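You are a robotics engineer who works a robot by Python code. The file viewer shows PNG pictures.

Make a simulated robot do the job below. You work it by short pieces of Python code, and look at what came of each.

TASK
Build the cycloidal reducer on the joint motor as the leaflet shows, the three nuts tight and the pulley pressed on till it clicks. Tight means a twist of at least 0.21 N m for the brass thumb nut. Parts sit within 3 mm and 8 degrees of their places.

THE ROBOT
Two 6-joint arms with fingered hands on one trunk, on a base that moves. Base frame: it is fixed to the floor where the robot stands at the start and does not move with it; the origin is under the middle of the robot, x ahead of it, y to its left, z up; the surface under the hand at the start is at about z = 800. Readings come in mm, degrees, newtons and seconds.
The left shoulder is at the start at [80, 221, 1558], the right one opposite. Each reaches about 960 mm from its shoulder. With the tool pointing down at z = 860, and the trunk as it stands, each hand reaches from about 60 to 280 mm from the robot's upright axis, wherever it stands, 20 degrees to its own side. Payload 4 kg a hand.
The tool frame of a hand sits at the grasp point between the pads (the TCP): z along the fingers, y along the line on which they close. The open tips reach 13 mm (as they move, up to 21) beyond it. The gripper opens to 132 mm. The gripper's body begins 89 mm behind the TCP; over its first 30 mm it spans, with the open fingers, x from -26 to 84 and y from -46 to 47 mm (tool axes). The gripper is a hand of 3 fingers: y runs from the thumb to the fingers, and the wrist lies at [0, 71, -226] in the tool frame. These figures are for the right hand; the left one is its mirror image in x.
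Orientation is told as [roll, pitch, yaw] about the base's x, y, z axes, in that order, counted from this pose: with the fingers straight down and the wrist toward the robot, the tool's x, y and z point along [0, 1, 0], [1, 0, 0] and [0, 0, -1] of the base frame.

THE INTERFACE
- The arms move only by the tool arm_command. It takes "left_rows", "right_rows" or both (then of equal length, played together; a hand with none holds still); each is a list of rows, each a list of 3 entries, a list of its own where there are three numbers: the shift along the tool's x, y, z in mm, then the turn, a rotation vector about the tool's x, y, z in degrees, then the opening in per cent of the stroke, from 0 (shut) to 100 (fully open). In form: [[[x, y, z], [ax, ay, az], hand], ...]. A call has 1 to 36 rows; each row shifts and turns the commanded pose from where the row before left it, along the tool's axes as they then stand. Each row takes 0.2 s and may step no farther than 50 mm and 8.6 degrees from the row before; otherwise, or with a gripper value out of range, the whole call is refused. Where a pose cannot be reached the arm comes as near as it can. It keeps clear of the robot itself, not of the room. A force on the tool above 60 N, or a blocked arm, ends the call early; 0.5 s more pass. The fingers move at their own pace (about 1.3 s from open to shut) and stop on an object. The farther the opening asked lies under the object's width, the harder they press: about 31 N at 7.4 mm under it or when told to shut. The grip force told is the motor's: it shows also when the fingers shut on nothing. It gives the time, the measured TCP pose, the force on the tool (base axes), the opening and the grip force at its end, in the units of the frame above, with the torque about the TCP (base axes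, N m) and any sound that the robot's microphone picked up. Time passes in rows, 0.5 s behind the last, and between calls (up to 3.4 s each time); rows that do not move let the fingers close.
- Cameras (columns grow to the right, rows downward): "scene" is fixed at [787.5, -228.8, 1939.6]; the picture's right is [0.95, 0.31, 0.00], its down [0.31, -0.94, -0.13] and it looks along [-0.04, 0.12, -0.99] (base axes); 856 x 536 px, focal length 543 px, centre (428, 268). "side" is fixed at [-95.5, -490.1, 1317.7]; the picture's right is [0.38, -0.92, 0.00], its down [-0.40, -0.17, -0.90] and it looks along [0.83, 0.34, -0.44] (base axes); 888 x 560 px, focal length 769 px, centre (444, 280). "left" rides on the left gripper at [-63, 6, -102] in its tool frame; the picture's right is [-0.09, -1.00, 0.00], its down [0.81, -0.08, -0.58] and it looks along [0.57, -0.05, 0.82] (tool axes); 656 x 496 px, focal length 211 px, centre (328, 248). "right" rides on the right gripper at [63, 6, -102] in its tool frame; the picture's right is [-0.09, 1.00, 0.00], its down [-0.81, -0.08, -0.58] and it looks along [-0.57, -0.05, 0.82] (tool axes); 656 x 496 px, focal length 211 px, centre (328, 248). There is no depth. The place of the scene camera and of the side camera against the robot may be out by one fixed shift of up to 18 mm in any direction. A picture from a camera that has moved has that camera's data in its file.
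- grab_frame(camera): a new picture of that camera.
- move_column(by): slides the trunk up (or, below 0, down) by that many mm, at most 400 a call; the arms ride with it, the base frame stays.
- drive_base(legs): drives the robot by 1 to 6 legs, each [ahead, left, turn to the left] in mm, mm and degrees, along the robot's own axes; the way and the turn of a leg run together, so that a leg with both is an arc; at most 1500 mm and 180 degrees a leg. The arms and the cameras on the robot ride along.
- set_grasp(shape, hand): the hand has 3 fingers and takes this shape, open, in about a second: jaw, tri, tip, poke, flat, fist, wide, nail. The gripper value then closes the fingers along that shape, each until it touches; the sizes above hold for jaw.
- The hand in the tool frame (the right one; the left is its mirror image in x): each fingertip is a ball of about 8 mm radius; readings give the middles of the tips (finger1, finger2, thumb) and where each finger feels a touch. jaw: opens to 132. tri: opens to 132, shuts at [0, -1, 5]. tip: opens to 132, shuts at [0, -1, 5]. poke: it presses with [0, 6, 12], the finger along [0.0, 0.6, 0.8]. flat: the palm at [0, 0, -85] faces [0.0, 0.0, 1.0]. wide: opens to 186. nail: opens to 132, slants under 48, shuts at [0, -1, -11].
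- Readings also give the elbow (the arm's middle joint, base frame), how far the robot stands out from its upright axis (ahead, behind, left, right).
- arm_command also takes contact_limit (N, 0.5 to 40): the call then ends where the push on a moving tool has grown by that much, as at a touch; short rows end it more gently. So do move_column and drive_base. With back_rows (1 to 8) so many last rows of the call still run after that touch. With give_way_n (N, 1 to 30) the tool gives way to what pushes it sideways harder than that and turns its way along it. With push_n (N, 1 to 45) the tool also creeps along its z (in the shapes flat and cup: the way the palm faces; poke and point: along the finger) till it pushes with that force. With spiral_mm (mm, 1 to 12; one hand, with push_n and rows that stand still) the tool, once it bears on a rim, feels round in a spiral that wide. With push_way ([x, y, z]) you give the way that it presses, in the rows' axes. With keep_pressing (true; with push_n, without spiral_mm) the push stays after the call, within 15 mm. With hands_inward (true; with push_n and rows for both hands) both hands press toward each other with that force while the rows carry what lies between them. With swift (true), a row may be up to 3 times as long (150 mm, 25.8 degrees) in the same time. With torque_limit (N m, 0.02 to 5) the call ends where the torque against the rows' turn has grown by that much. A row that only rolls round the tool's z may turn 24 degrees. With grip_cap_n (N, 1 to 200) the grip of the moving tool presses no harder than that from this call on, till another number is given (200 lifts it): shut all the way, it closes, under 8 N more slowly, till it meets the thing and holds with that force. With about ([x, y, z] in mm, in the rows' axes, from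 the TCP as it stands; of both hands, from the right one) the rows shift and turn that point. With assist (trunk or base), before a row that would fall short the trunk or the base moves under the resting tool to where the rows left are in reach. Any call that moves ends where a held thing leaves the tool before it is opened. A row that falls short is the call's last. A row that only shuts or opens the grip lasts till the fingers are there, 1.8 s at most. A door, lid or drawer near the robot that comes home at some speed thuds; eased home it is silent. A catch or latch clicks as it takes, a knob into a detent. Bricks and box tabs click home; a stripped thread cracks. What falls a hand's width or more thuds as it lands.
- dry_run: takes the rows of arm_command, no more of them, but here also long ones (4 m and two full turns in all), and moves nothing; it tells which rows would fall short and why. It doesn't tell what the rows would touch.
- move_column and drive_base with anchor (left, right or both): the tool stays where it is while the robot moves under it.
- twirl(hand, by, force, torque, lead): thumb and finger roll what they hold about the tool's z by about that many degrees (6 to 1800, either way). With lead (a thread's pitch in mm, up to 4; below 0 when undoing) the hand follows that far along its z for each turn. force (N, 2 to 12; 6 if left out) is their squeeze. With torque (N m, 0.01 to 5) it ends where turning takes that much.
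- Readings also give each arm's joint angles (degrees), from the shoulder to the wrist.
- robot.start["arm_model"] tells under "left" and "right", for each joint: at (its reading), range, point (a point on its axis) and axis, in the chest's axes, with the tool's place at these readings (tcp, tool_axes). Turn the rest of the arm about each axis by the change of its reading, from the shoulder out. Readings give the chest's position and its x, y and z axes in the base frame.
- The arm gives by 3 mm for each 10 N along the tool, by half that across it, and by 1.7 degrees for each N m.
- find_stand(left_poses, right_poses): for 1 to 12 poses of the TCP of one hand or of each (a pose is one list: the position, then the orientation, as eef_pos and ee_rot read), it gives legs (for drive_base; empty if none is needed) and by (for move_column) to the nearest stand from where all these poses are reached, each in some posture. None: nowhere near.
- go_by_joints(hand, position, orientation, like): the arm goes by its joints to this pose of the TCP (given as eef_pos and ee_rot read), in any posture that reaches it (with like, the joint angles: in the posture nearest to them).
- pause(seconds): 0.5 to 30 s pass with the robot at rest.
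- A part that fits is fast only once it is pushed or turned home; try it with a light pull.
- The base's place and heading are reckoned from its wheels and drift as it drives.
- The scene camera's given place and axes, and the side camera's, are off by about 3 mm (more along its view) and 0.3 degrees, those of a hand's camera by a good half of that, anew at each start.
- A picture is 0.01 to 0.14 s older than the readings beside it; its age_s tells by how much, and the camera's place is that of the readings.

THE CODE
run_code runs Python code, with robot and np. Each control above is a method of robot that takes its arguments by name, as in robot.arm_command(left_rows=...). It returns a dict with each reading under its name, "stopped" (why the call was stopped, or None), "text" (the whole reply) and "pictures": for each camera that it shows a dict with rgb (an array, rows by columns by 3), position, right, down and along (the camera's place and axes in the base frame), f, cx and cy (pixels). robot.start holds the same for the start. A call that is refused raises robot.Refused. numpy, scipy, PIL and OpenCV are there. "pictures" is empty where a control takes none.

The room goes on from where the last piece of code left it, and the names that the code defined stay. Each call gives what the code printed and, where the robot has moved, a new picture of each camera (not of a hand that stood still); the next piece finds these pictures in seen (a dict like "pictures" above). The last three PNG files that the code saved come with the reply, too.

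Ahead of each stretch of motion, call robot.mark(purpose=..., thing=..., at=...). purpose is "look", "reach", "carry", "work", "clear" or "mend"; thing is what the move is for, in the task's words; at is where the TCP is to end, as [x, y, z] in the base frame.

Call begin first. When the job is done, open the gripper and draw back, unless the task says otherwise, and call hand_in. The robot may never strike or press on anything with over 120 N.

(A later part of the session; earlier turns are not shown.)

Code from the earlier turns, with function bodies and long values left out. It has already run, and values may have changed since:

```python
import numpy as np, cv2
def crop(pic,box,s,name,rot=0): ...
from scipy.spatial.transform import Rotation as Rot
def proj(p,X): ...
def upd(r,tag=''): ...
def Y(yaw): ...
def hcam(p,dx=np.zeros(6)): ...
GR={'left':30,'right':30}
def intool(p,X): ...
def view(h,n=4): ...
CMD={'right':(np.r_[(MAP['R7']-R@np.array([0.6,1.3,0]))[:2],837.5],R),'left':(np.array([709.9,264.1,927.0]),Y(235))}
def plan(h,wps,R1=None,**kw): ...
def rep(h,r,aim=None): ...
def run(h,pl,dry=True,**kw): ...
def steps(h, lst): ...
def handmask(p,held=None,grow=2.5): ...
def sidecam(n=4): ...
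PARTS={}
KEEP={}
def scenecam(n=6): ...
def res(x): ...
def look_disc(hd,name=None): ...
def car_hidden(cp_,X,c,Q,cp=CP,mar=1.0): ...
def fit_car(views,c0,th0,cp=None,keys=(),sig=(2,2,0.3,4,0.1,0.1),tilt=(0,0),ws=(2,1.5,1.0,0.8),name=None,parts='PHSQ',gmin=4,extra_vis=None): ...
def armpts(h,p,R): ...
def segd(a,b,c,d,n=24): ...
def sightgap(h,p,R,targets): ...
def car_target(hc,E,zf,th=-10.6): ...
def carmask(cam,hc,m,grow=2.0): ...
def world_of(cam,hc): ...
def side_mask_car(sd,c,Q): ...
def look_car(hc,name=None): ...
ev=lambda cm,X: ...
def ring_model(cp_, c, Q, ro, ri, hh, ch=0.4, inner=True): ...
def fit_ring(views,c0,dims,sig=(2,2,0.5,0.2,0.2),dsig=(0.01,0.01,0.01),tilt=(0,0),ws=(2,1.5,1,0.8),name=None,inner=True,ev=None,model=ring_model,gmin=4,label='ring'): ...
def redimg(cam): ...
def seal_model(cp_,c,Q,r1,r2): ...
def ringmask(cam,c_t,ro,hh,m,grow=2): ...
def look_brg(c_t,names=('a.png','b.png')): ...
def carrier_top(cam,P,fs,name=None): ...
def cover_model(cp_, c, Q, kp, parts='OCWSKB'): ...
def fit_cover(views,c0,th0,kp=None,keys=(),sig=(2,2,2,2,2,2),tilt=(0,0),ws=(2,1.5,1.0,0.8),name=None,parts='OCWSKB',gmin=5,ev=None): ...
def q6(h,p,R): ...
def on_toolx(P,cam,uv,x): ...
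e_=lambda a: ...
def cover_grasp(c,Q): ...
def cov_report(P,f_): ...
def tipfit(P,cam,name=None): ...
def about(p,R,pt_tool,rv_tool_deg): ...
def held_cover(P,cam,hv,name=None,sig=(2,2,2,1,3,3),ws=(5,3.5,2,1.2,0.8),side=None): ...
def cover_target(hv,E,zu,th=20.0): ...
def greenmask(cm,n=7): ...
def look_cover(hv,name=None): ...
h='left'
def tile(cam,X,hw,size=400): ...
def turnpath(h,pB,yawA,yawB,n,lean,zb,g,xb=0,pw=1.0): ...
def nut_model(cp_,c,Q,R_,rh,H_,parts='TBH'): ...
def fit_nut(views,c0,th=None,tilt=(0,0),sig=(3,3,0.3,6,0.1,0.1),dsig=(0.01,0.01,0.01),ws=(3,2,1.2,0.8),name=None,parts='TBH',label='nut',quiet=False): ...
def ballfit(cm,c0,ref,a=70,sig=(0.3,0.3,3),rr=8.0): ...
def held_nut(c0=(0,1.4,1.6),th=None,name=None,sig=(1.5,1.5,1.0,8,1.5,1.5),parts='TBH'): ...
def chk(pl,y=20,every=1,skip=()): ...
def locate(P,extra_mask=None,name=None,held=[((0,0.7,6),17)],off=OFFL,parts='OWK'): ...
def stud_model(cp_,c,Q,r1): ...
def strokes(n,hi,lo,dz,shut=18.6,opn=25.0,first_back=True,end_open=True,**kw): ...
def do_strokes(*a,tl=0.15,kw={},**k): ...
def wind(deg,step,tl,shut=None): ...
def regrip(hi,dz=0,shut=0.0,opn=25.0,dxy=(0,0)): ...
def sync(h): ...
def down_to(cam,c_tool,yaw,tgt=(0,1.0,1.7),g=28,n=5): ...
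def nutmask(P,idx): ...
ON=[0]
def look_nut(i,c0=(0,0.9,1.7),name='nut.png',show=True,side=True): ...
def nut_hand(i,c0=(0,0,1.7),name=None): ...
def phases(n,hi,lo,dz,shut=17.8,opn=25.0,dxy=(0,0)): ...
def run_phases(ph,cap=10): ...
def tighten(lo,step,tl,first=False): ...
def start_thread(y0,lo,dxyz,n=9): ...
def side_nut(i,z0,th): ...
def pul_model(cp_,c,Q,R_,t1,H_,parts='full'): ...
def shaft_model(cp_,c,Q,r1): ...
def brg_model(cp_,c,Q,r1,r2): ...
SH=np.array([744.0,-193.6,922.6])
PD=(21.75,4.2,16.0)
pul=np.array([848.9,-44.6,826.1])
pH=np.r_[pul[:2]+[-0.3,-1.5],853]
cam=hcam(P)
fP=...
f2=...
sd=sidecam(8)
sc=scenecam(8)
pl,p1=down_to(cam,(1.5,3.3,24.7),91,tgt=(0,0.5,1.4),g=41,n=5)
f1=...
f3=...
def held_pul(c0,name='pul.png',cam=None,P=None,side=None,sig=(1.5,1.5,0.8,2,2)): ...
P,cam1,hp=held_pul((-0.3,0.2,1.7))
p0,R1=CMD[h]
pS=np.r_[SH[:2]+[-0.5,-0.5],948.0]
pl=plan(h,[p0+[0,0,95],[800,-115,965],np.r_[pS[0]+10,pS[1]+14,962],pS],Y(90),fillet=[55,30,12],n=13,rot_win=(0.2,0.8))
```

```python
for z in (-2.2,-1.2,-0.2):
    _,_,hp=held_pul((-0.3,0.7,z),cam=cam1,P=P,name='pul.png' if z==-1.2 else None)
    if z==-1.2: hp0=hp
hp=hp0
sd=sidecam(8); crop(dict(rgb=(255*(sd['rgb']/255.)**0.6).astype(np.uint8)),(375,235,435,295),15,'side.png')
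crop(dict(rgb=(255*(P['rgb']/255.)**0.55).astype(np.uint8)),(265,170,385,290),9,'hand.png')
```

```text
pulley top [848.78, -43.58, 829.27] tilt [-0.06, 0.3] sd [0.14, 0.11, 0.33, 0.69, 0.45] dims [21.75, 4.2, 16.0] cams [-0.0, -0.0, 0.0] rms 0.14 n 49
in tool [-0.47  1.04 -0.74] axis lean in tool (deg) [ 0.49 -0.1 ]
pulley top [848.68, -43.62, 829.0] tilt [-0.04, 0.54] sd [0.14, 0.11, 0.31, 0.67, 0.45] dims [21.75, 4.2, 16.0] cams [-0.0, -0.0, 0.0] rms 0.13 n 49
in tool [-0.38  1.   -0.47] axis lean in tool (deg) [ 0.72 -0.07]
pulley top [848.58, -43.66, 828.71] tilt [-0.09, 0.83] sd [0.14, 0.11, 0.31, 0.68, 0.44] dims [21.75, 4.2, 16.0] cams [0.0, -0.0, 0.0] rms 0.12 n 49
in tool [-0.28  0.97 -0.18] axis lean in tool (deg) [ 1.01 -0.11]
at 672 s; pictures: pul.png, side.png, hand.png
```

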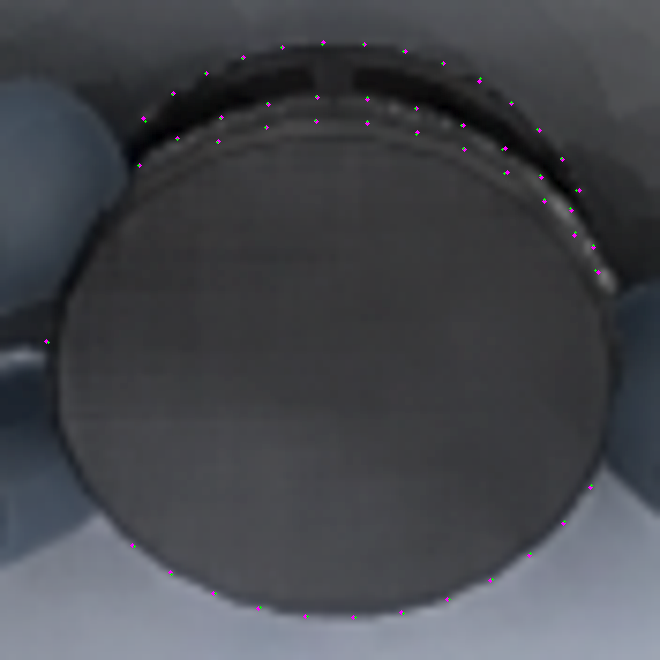

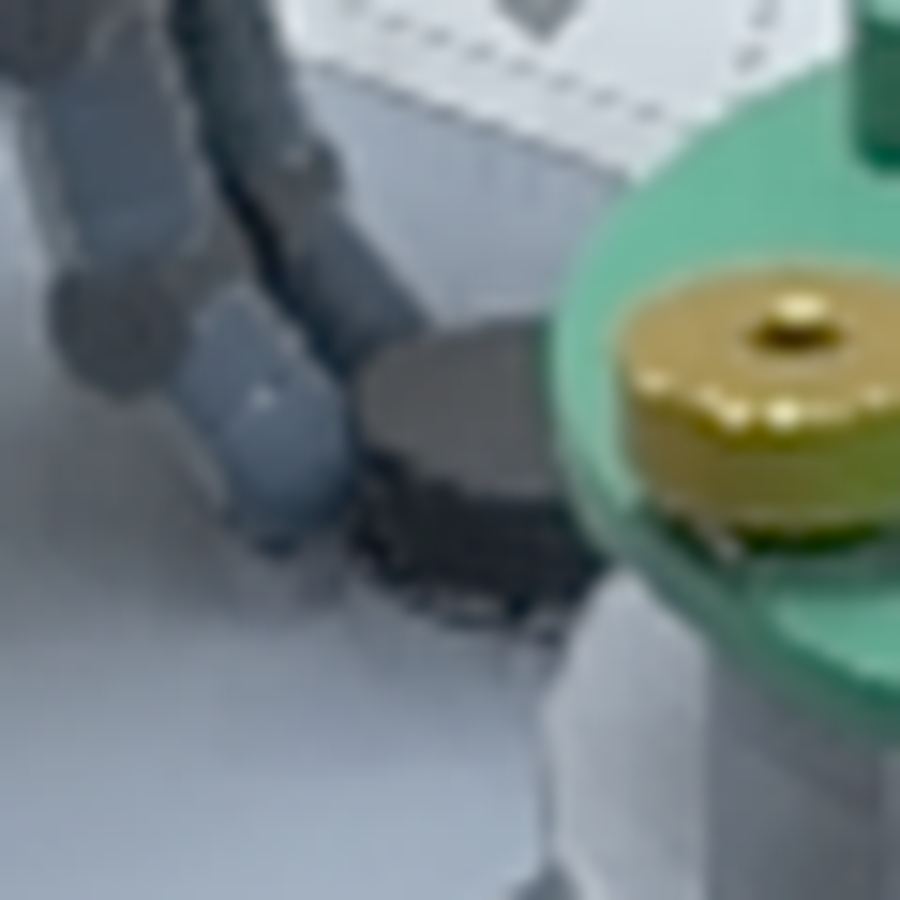

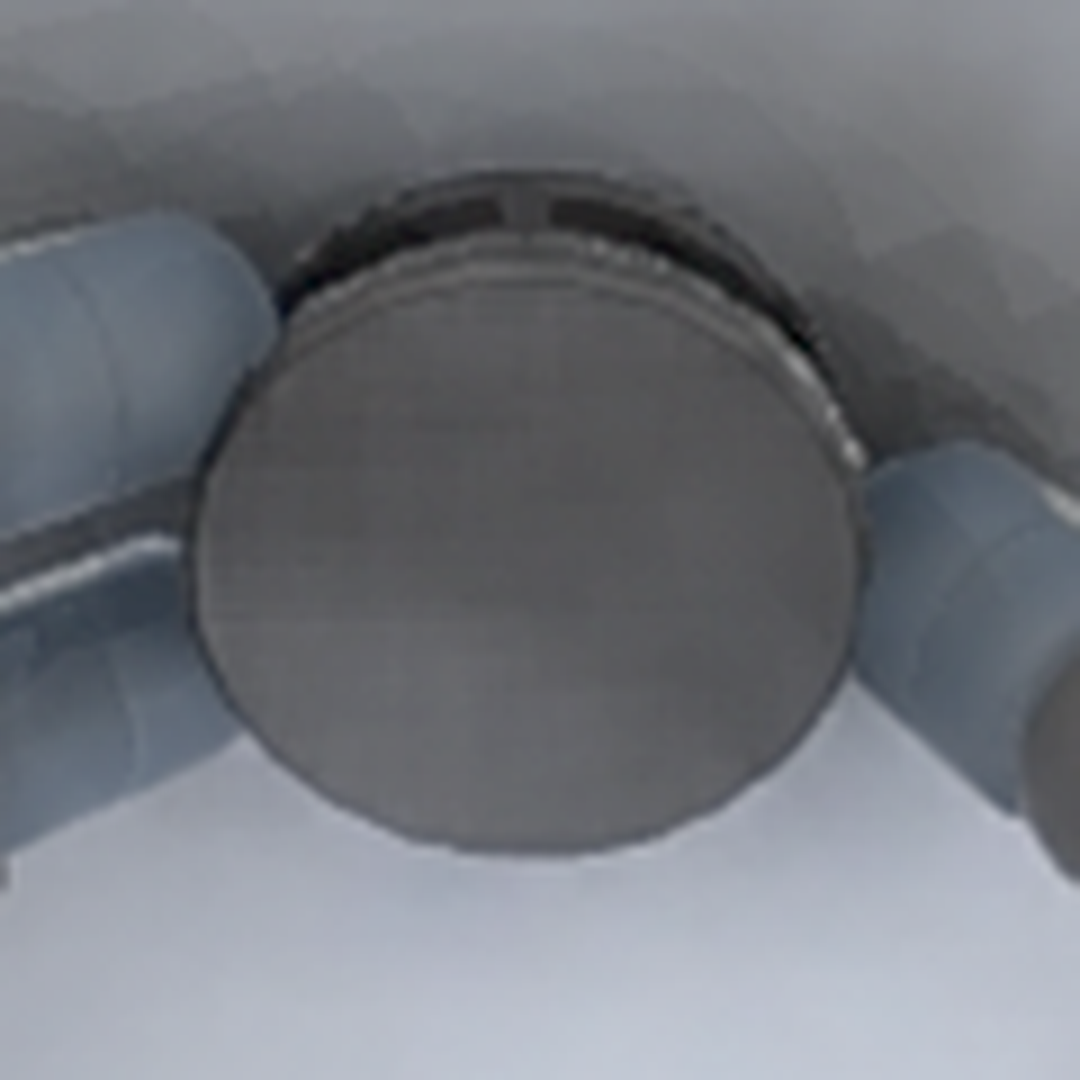

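```python
pS=np.r_[SH[:2]+[-0.8,-0.3],947.0]
pl=plan(h,[p0+[0,0,95],[800,-115,965],np.r_[pS[0]+10,pS[1]+14,961],pS],Y(90.6),fillet=[55,30,12],n=13,rot_win=(0.2,0.8))
robot.mark(purpose='carry',thing='pulley',at=[float(SH[0]),float(SH[1]),927.0])
r=run(h,pl)
def darkmask(sd):
    m=np.zeros(sd['rgb'].shape[:2],np.uint8); a=sd['rgb'].astype(int); return m
def look_pul(c0,name='pul.png',show=True):
    P=view(h); cL=locate(P,extra_mask=nutmask(P,ON),held=[((0,0.7,7),25)],name='loc.png' if show else None); sd=sidecam(8)
    _,_,hp=held_pul(c0,cam=cL,P=P,name=name); f=hp['w']; b=f['c']-16*f['Q'][:,2]
    print('top-shaft',np.round(f['c']-SH,2),'bottom-shaft',np.round(b-SH,2))
    crop(dict(rgb=(255*(sd['rgb']/255.)**0.7).astype(np.uint8)),(440,205,530,275),12,'side.png')
    return P,cL,hp,sd
P,cL,hp,sd=look_pul(hp['c'])
```

```text
t 675.3 left meas [741.5, -195.5, 948.6] rpy [0.0, -0.2, 90.0] meas-aim [-1.7, -1.6, 1.6] F [0.2, -0.4, 0.2] T [0.04, 0.01, 0.02] gap 36.5 grip 8.1 tips [[-11.9, 24.8, 5.9], [11.8, 25.5, 5.5], [0.2, -25.3, 3.2]] {'left_touch': [[-9.7, 20.7, 2.6], [10.0, 20.6, 2.2], [-0.1, -18.6, 0.1]]}
cover top [742.91, -195.39, 906.45] th 19.88 tilt [-0.07, 0.2] sd [0.04, 0.05, 0.06, 0.04, 0.09, 0.07] {} cams [0.0, 0.0, -0.0] rms 0.16 n 219
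tcp true [ 743.05 -193.71  947.13] rpy [-0.24 -0.25 90.18] true-read [ 1.6   1.79 -1.51]
pulley top [743.16, -192.11, 948.38] tilt [-0.01, 2.19] sd [0.14, 0.11, 0.32, 0.72, 0.47] dims [21.75, 4.2, 16.0] cams [0.0, -0.0, -0.0] rms 0.17 n 49
in tool [-0.12  1.6  -1.24] axis lean in tool (deg) [ 2.43 -0.25]
top-shaft [-0.84  1.49 25.78] bottom-shaft [-1.45  1.48  9.79]
at 675 s; pictures: scene, left, side, loc.png, pul.png, side.png
```

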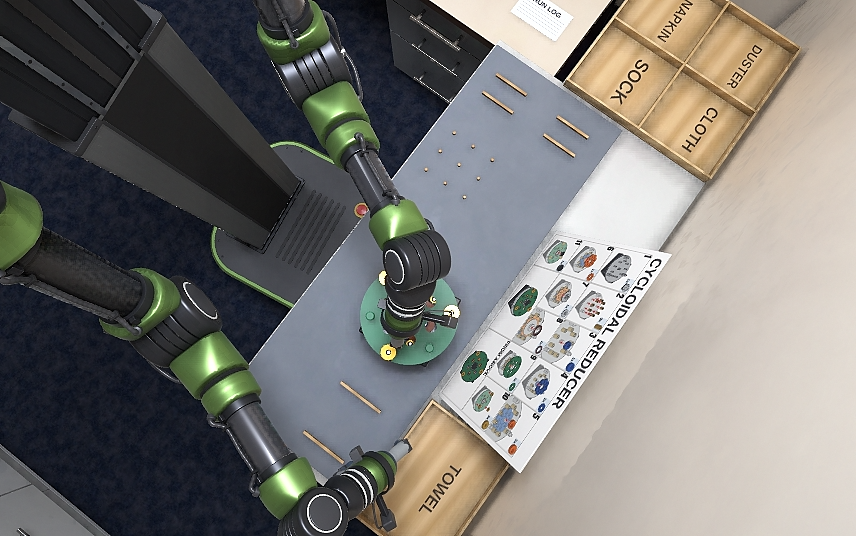

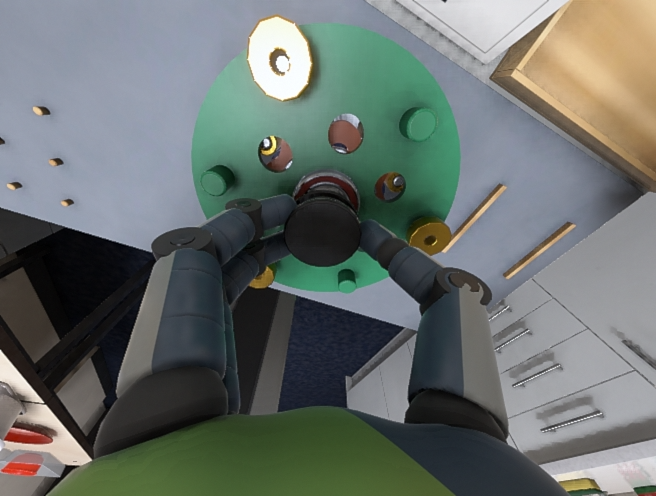

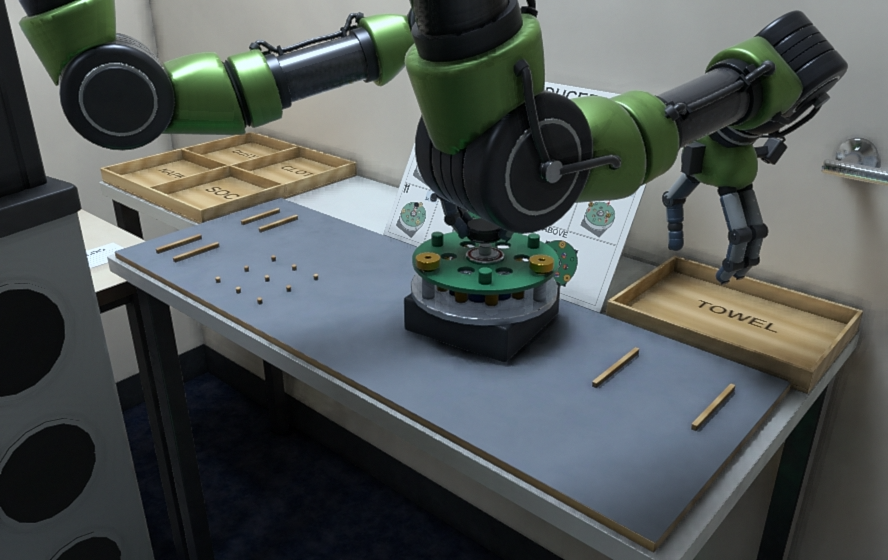

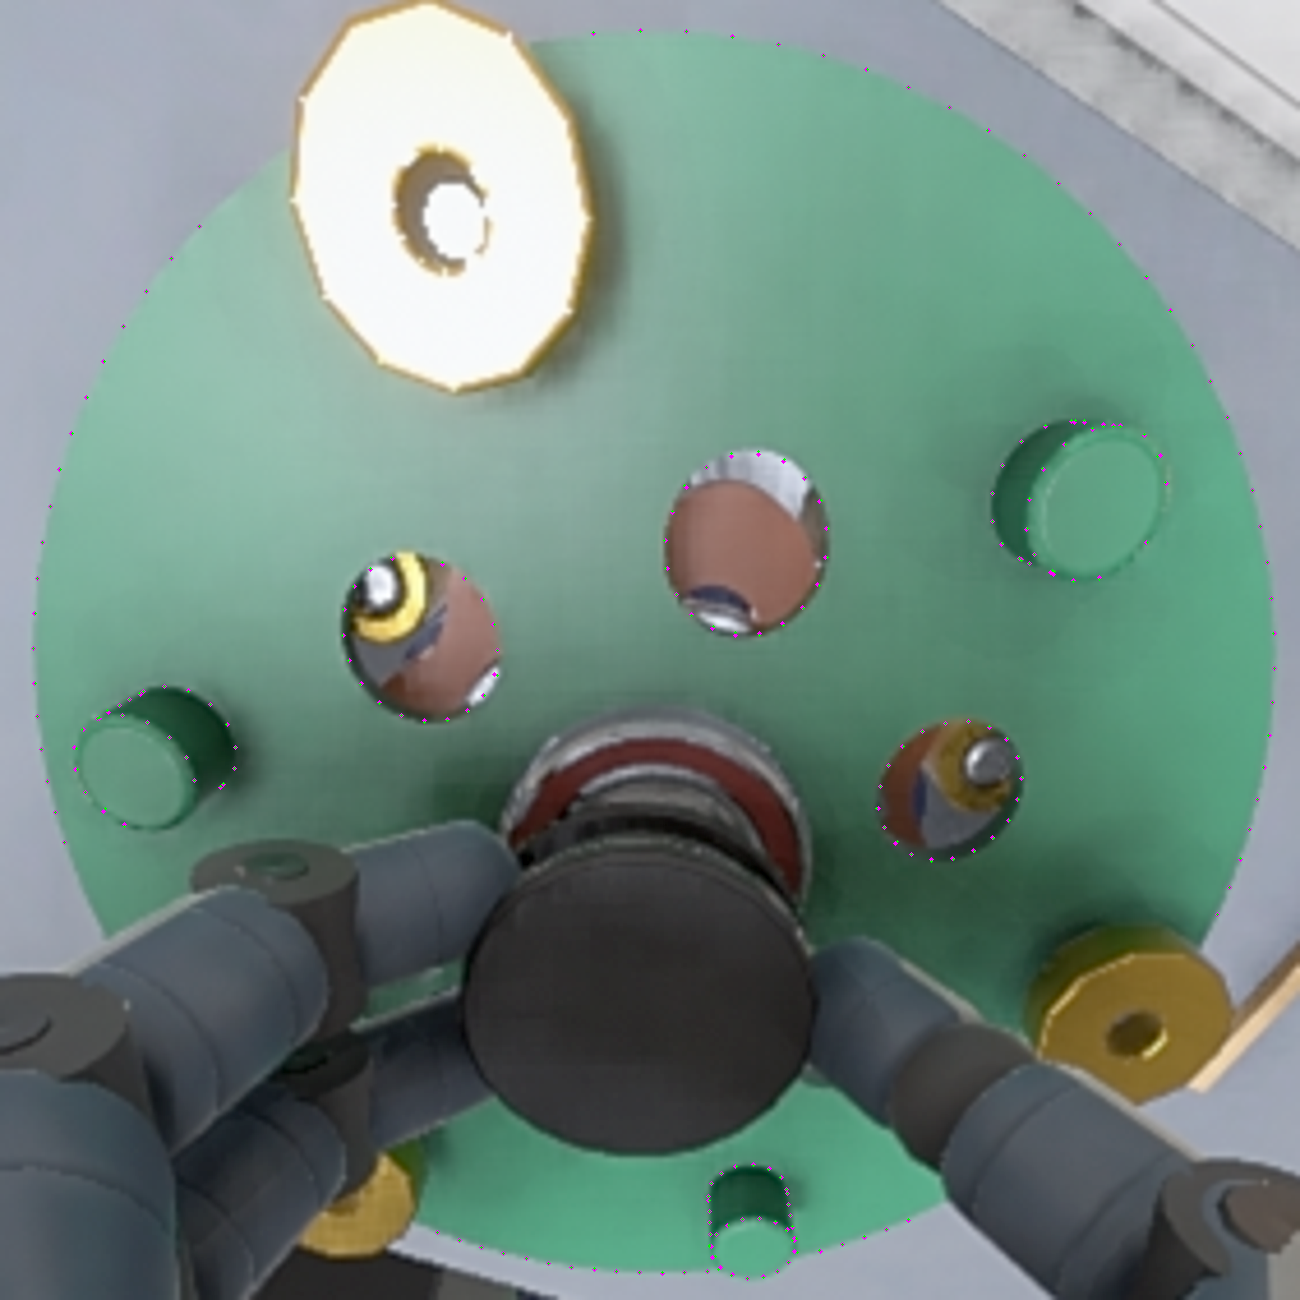

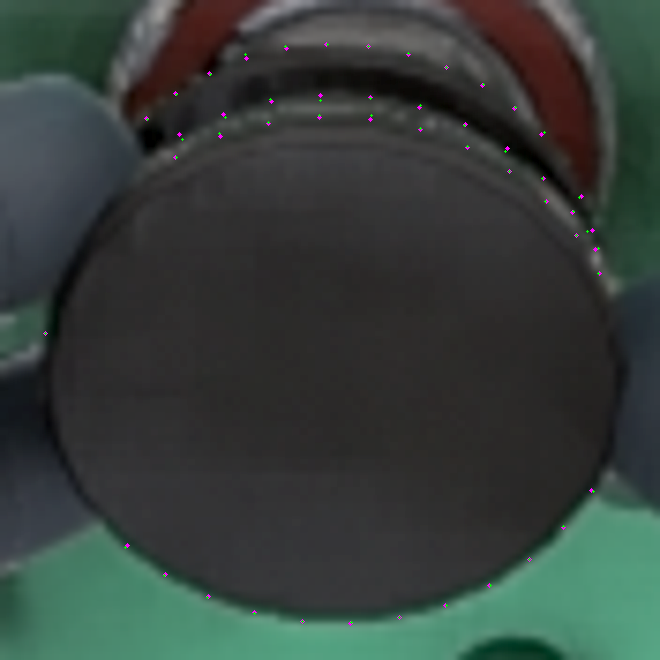

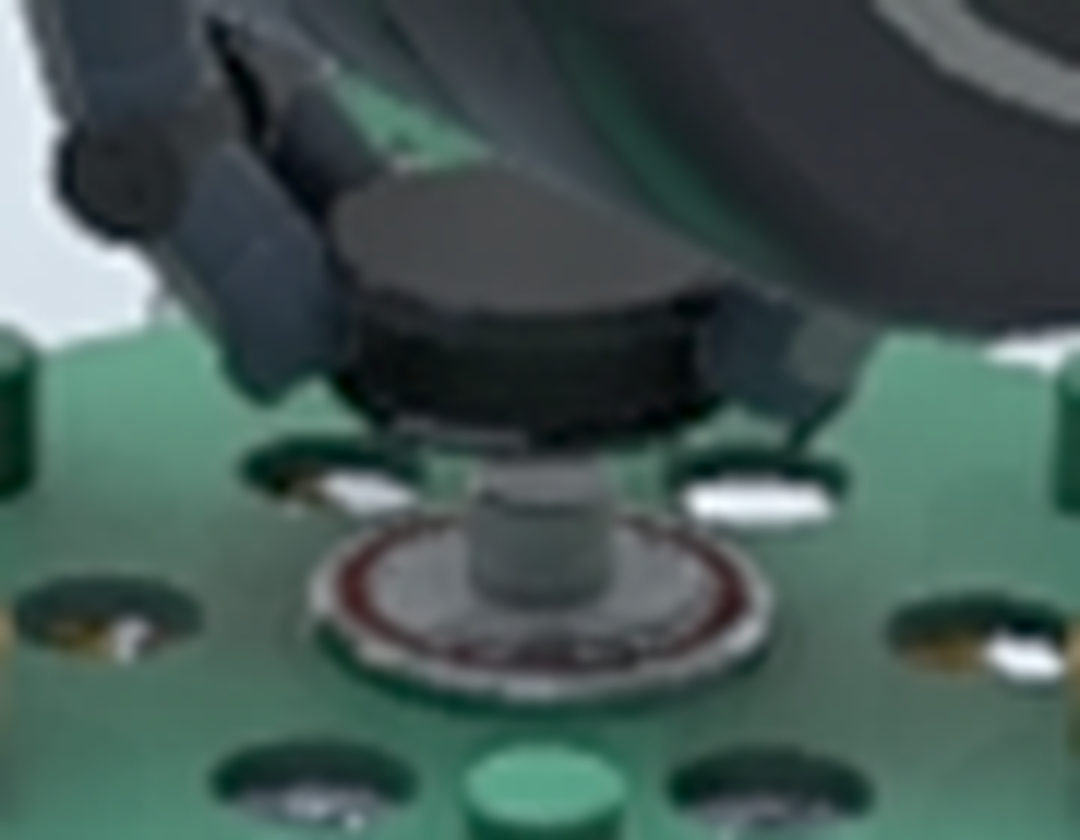

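```python
def sidemask_pul(sd,c):
    m=np.zeros(sd['rgb'].shape[:2],np.uint8)
    cv2.fillPoly(m,[np.array([(470,210),(480,219),(490,225),(501,230),(520,235),(540,235),(540,190),(470,190)],np.int32)],1)
    u,v=proj(sd,c); m[:,:int(u-15)]=1; m[:,int(u+15):]=1
    return m
def look_pul2(P,cL,sd,c0,name='pul.png'):
    t,R=cL['tcp']; sg=dict(sd); sg['rgb']=(255*(sd['rgb']/255.)**0.7).astype(np.uint8); sg.pop('_g',None); sg={k:v for k,v in sg.items() if not k.startswith('_')}
    _,_,hp=held_pul(c0,cam=cL,P=P,name=name,side=(sg,sidemask_pul(sd,t+R@np.array(c0)),0.1),sig=(1.5,1.5,1.5,2,2)); f=hp['w']; b=f['c']-16*f['Q'][:,2]
    print('top-shaft',np.round(f['c']-SH,2),'bottom-shaft',np.round(b-SH,2),'top z %.2f'%f['c'][2]); return hp
hp2=look_pul2(P,cL,sd,hp['c'])
hp2=look_pul2(P,cL,sd,hp['c']+[0,0,0.8],name=None)
hm=handmask(P,[((0,1.5,7),26)],3)
cN=locate(KEEP['n1_end'],extra_mask=nutmask(KEEP['n1_end'],[0,2]))
fb=fit_ring([(cL,hm,0.01),(cN,handmask(KEEP['n1_end'],None,4),0.01)],np.r_[SH[:2],909.6],(21.8,18.0),sig=(1,1,0.1,0.05,0.05),dsig=(0.5,0.5),ws=(1.5,1,0.8),model=brg_model,label='bearing seal',name='brg.png')
fb=fit_ring([(KEEP['scene_n3'],None,0.01),(KEEP['side_n3'],None,0.01)],np.r_[SH[:2],909.6],(21.8,18.0),sig=(1,1,0.7,0.05,0.05),dsig=(0.5,0.5),ws=(1.5,1,0.8),model=brg_model,label='bearing seal, fixed cams')
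```

```text
pulley top [743.52, -192.05, 949.48] tilt [0.14, 0.72] sd [0.1, 0.11, 0.16, 0.44, 0.4] dims [21.75, 4.2, 16.0] cams [0.0, 0.0, 0.0, -0.0, -0.0, -0.0] rms 0.18 n 93
in tool [-0.48  1.67 -2.34] axis lean in tool (deg) [ 0.96 -0.11]
top-shaft [-0.48  1.55 26.88] bottom-shaft [-0.68  1.58 10.88] top z 949.48
pulley top [743.52, -192.05, 949.48] tilt [0.14, 0.73] sd [0.1, 0.11, 0.16, 0.45, 0.4] dims [21.75, 4.2, 16.0] cams [0.0, 0.0, 0.0, -0.0, -0.0, -0.0] rms 0.18 n 93
in tool [-0.48  1.67 -2.34] axis lean in tool (deg) [ 0.97 -0.11]
top-shaft [-0.48  1.55 26.88] bottom-shaft [-0.69  1.59 10.88] top z 949.48
cover top [744.06, -193.11, 906.18] th 19.70 tilt [0.14, 0.19] sd [0.06, 0.04, 0.07, 0.06, 0.07, 0.07] {} cams [0.0, -0.0, 0.0] rms 0.13 n 211
tcp true [ 817.18 -166.03  921.5 ] rpy [-0.41  0.3  63.25] true-read [ 0.42 -0.01 -0.98]
bearing seal top [744.0, -193.64, 909.6] tilt [0.0, 0.0] sd [0.16, 0.15, 0.1, 0.05, 0.05] dims [21.92, 17.93] cams [0.0, 0.0, -0.0, -0.0, -0.0, 0.0] rms 0.14 n 43
bearing seal, fixed cams top [744.07, -193.58, 909.69] tilt [0.0, 0.0] sd [0.15, 0.12, 0.13, 0.05, 0.05] dims [21.61, 18.32] cams [0.0, -0.0, -0.0, -0.0, 0.0, -0.0] rms 0.18 n 157
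at 675 s; pictures: pul.png, brg.png
```

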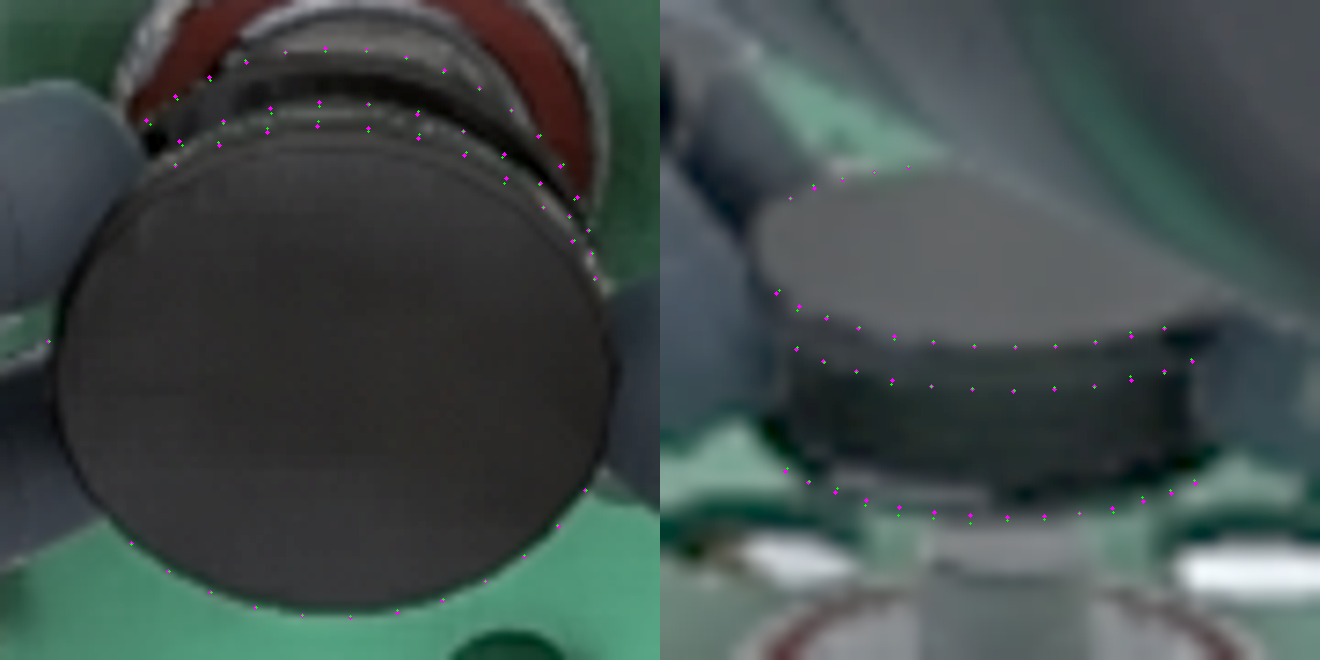

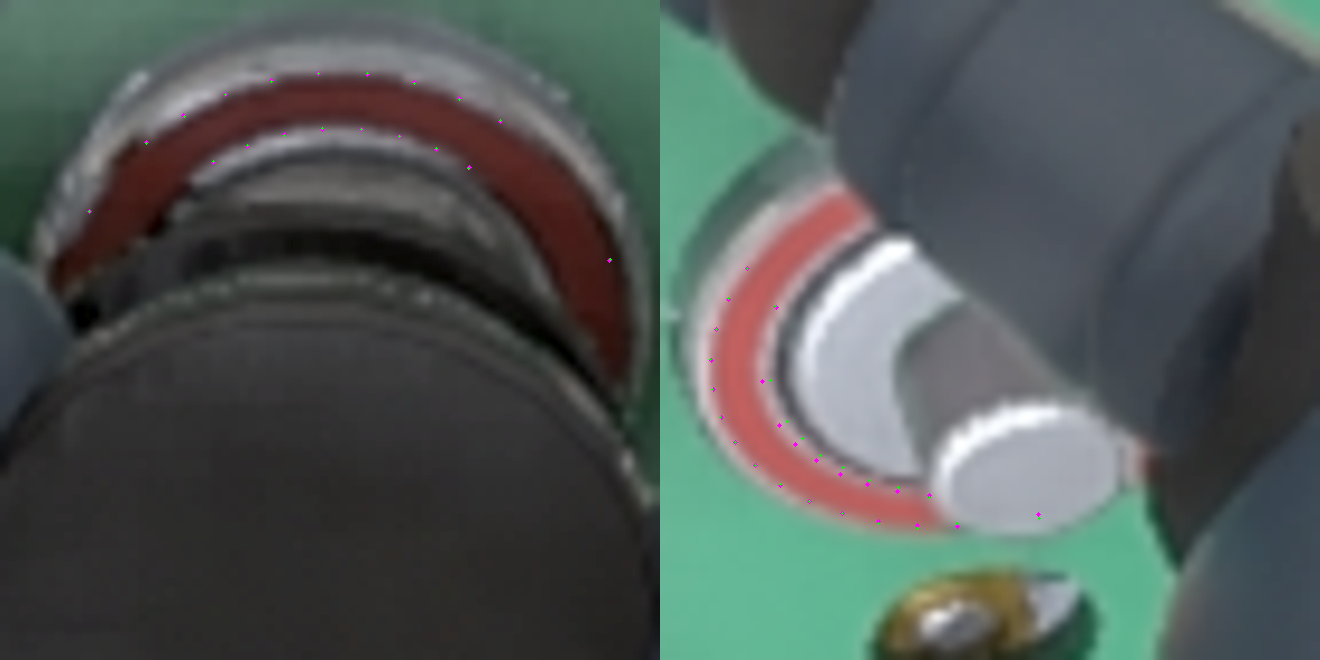

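```python
hp=hp2; p0,R0_=CMD[h]
bt=hp['c']+[0,0,16]; b0=p0+R0_@bt
R1=Rot.from_rotvec(np.radians([-0.1,-0.5,0])).as_matrix()@R0_
pa=b0+np.array([0.8,-1.6,0])-R1@bt
lst=[(p0+(pa-p0)*0.6+[0,0,-3],R1,0),(pa+[0,0,-6.5],R1,0)]+[(pa+[0,0,-z],R1,0) for z in np.arange(9,24.1,1.5)]
robot.mark(purpose='carry',thing='pulley',at=[float(SH[0]),float(SH[1]),926.0])
r=run(h,steps(h,lst),contact_limit=3.5)
P,cL,hp1,sd=look_pul(hp['c'],show=False)
hp=look_pul2(P,cL,sd,hp['c'])
```

```text
t 678.6 left meas [744.1, -195.2, 925.5] rpy [-0.0, -0.0, 90.1] meas-aim [0.2, 0.3, 2.5] F [-0.8, 0.8, 0.1] T [0.08, -0.02, 0.02] gap 35.2 grip 8.5 tips [[-11.9, 23.5, 3.8], [12.3, 24.1, 3.4], [-0.1, -24.5, 2.8]] STOP stopped in row 13 (left hand): the force on the tool changed by as much as was asked; the commanded pose now lies on the row's line, as far along as the tool got {'left_touch': [[-6.9, 22.6, 11.3], [9.0, 20.3, 5.1], [0.1, -18.6, -0.1]], 'heard': 'snap', 'stopped in row 13 (left hand)': "the force on the tool changed by as much as was asked; the commanded pose now lies on the row's line, as far along as the tool got"}
cover top [744.37, -193.75, 906.2] th 19.95 tilt [-0.06, 0.21] sd [0.03, 0.05, 0.05, 0.04, 0.07, 0.06] {} cams [-0.0, -0.0, 0.0] rms 0.16 n 226
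tcp true [ 744.36 -195.03  924.27] rpy [-0.32 -0.03 90.19] true-read [ 0.25  0.17 -1.26]
pulley top [745.87, -193.68, 927.69] tilt [-0.03, 2.85] sd [0.17, 0.14, 0.36, 0.7, 0.48] dims [21.75, 4.2, 16.0] cams [-0.0, 0.0, -0.0] rms 0.16 n 39
in tool [-1.53  1.35 -3.41] axis lean in tool (deg) [ 3.18 -0.05]
top-shaft [ 1.87 -0.08  5.09] bottom-shaft [  1.07  -0.08 -10.89]
pulley top [744.86, -193.64, 927.82] tilt [-0.43, -0.52] sd [0.1, 0.11, 0.14, 0.44, 0.34] dims [21.75, 4.2, 16.0] cams [0.0, -0.0, -0.0, -0.0, 0.0, -0.0] rms 0.17 n 97
in tool [-0.52  1.39 -3.56] axis lean in tool (deg) [-0.19 -0.46]
top-shaft [ 0.86 -0.04  5.22] bottom-shaft [  1.    -0.16 -10.77] top z 927.82
at 679 s; pictures: scene, left, side, side.png, pul.png
```

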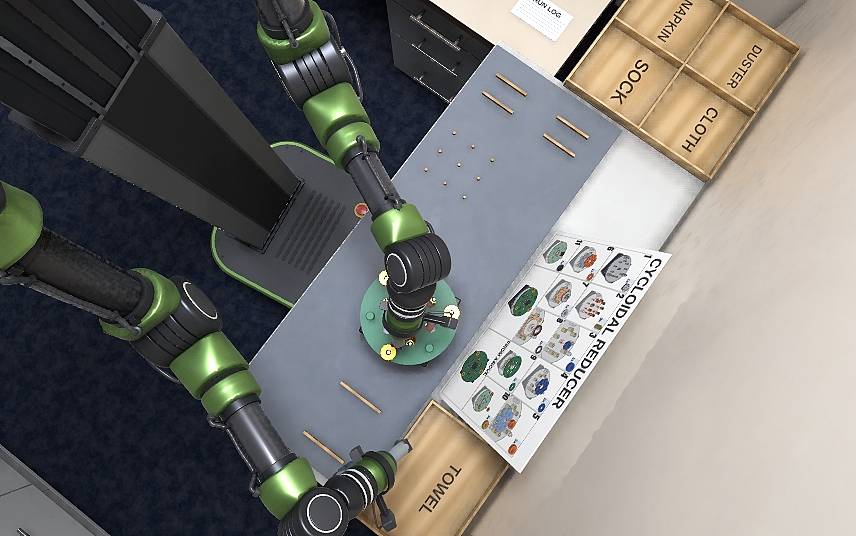

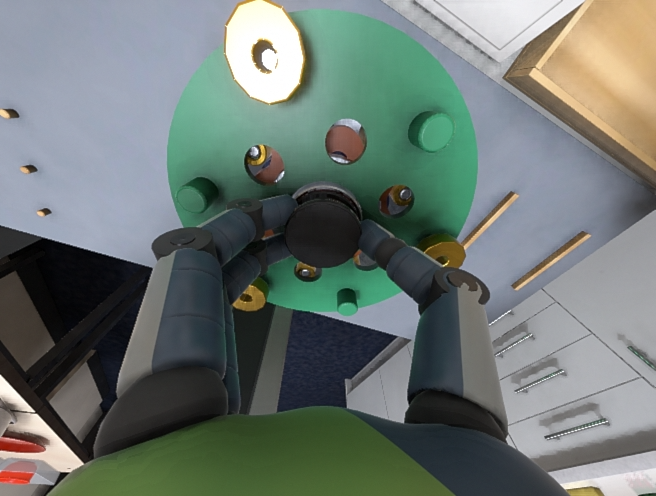

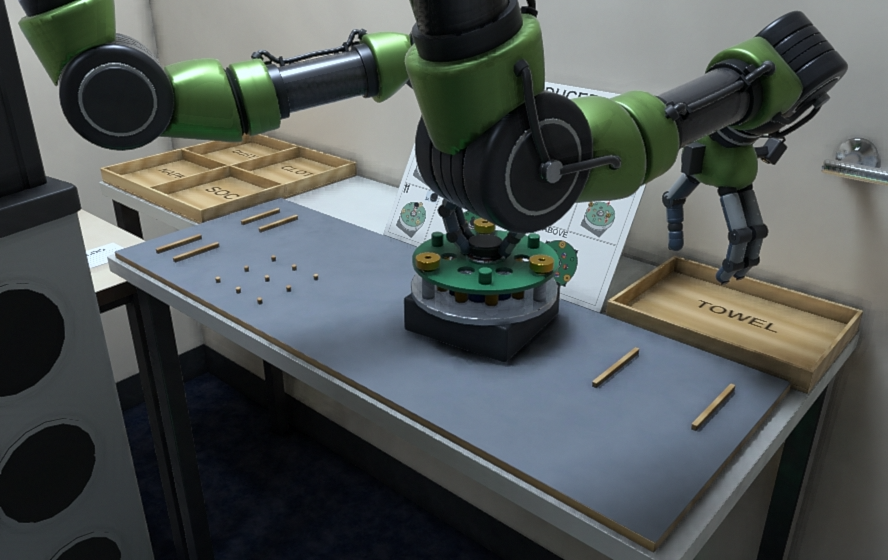

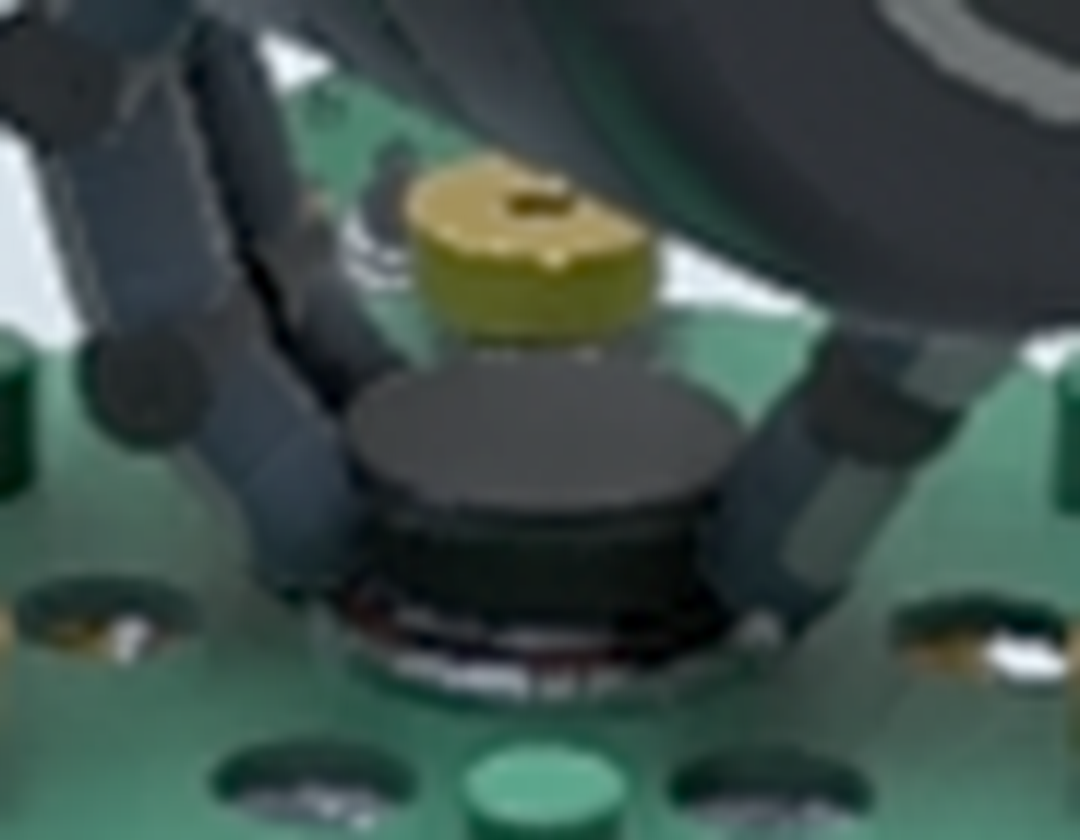

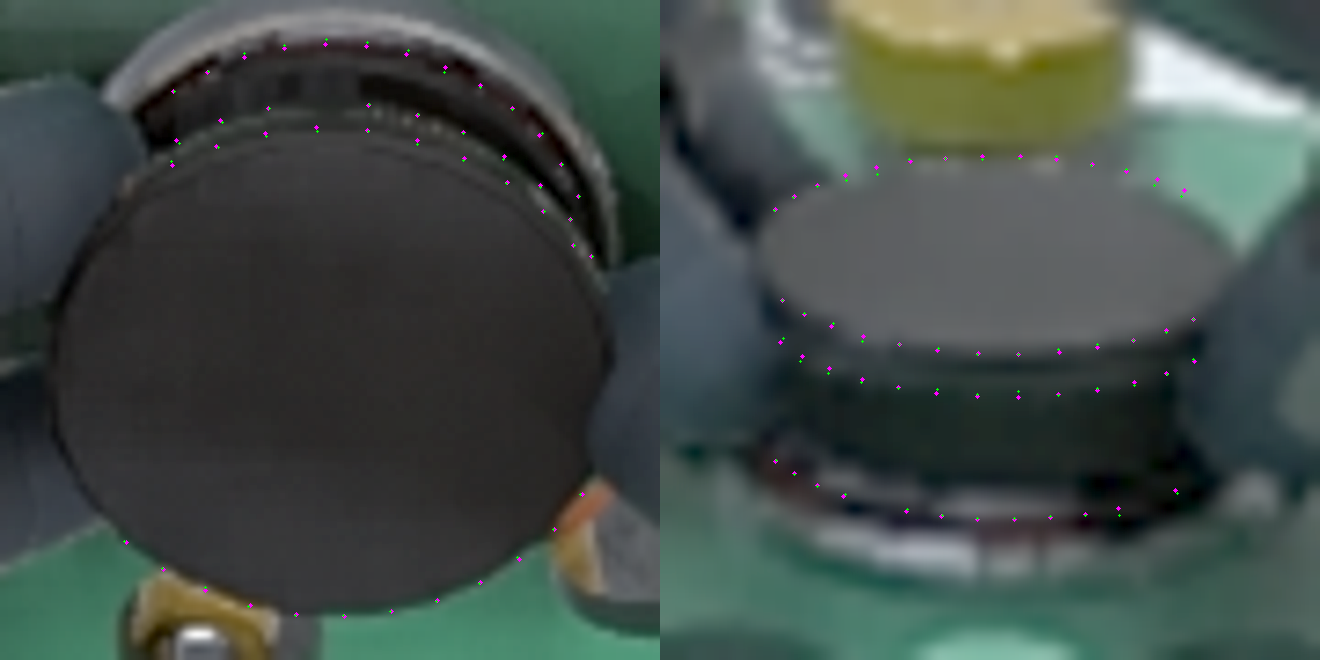

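```python
robot.mark(purpose='work',thing='pulley',at=[float(SH[0]),float(SH[1]),923.5])
r=upd(robot.arm_command(left_rows=[[[0,0,0],[0,0,0],0]]*7,push_n=14,grip_cap_n=16)); rep(h,r)
print([l for l in r['text'].split('\n') if 'right' not in l and 'chest' not in l])
P,cL,hp1,sd=look_pul(hp['c'],show=False)
hp=look_pul2(P,cL,sd,hp['c'])
```

```text
t 680.1 left meas [743.5, -195.1, 925.0] rpy [-0.3, -0.4, 90.2] F [-0.8, 2.1, 12.9] T [0.45, 0.05, 0.06] gap 31.4 grip 16.3 tips [[-11.8, 21.4, 4.2], [11.3, 21.8, 4.5], [0.3, -22.5, 4.1]] {'left_mean force': [-1.12, 1.91, 12.83], 'left_touch': [[-11.0, 18.9, 7.2], [11.2, 19.6, 9.0], [0.3, -20.2, 0.2]], 'right_mean force': [-0.1, 0.04, 0.05]}
['time_s: 680.1', 'left_eef_pos: [744.5, -196.3, 924.7]', 'left_ee_rot: [-0.3, -0.4, 90.2]', 'left_ft_force: [-0.8, 2.1, 12.9]', 'left_mean force: [-1.12, 1.91, 12.83]', 'left_wrist_torque: [0.45, 0.05, 0.06]', 'left_finger_gap: 31.4', 'left_gripper_force: 16.3', 'left_shape: tip', 'left_fingertips: [[-11.8, 21.4, 4.2], [11.3, 21.8, 4.5], [0.3, -22.5, 4.1]]', 'left_touch: [[-11.0, 18.9, 7.2], [11.2, 19.6, 9.0], [0.3, -20.2, 0.2]]', 'left_joint angles: [-33.6, 11.0, 0.0, 87.0, 29.1, -70.6, 130.6]', 'left_elbow: [492.4, 110.0, 1141.0]', "left joints allow a turn about the tool's z of: [80.0, -30.0]", 'trunk travel left (down, up): [-755.0, 85.0]', 'robot x, y, heading: [295.1, -17.3, -10.1]', 'stands out: [618.0, 290.0, 319.0, 469.0]']
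cover top [743.86, -193.85, 906.06] th 19.97 tilt [-0.12, 0.1] sd [0.03, 0.04, 0.05, 0.04, 0.07, 0.06] {} cams [0.0, -0.0, 0.0] rms 0.16 n 229
tcp true [ 744.33 -194.85  923.88] rpy [-0.46 -0.46 90.28] true-read [ 0.79  0.25 -1.12]
pulley top [744.75, -194.08, 927.87] tilt [0.18, -0.88] sd [0.17, 0.14, 0.35, 0.7, 0.47] dims [21.75, 4.2, 16.0] cams [0.0, 0.0, -0.0] rms 0.17 n 43
in tool [-0.46  0.8  -3.98] axis lean in tool (deg) [-0.41 -0.29]
top-shaft [ 0.75 -0.48  5.27] bottom-shaft [  0.99  -0.42 -10.73]
pulley top [744.76, -193.98, 927.85] tilt [-0.42, -0.76] sd [0.09, 0.12, 0.14, 0.45, 0.32] dims [21.75, 4.2, 16.0] cams [-0.0, 0.0, -0.0, 0.0, 0.0, 0.0] rms 0.15 n 93
in tool [-0.47  0.9  -3.96] axis lean in tool (deg) [-0.3  -0.89]
top-shaft [ 0.76 -0.38  5.25] bottom-shaft [  0.97  -0.5  -10.75] top z 927.85
at 680 s; pictures: scene, left, side, side.png, pul.png
```

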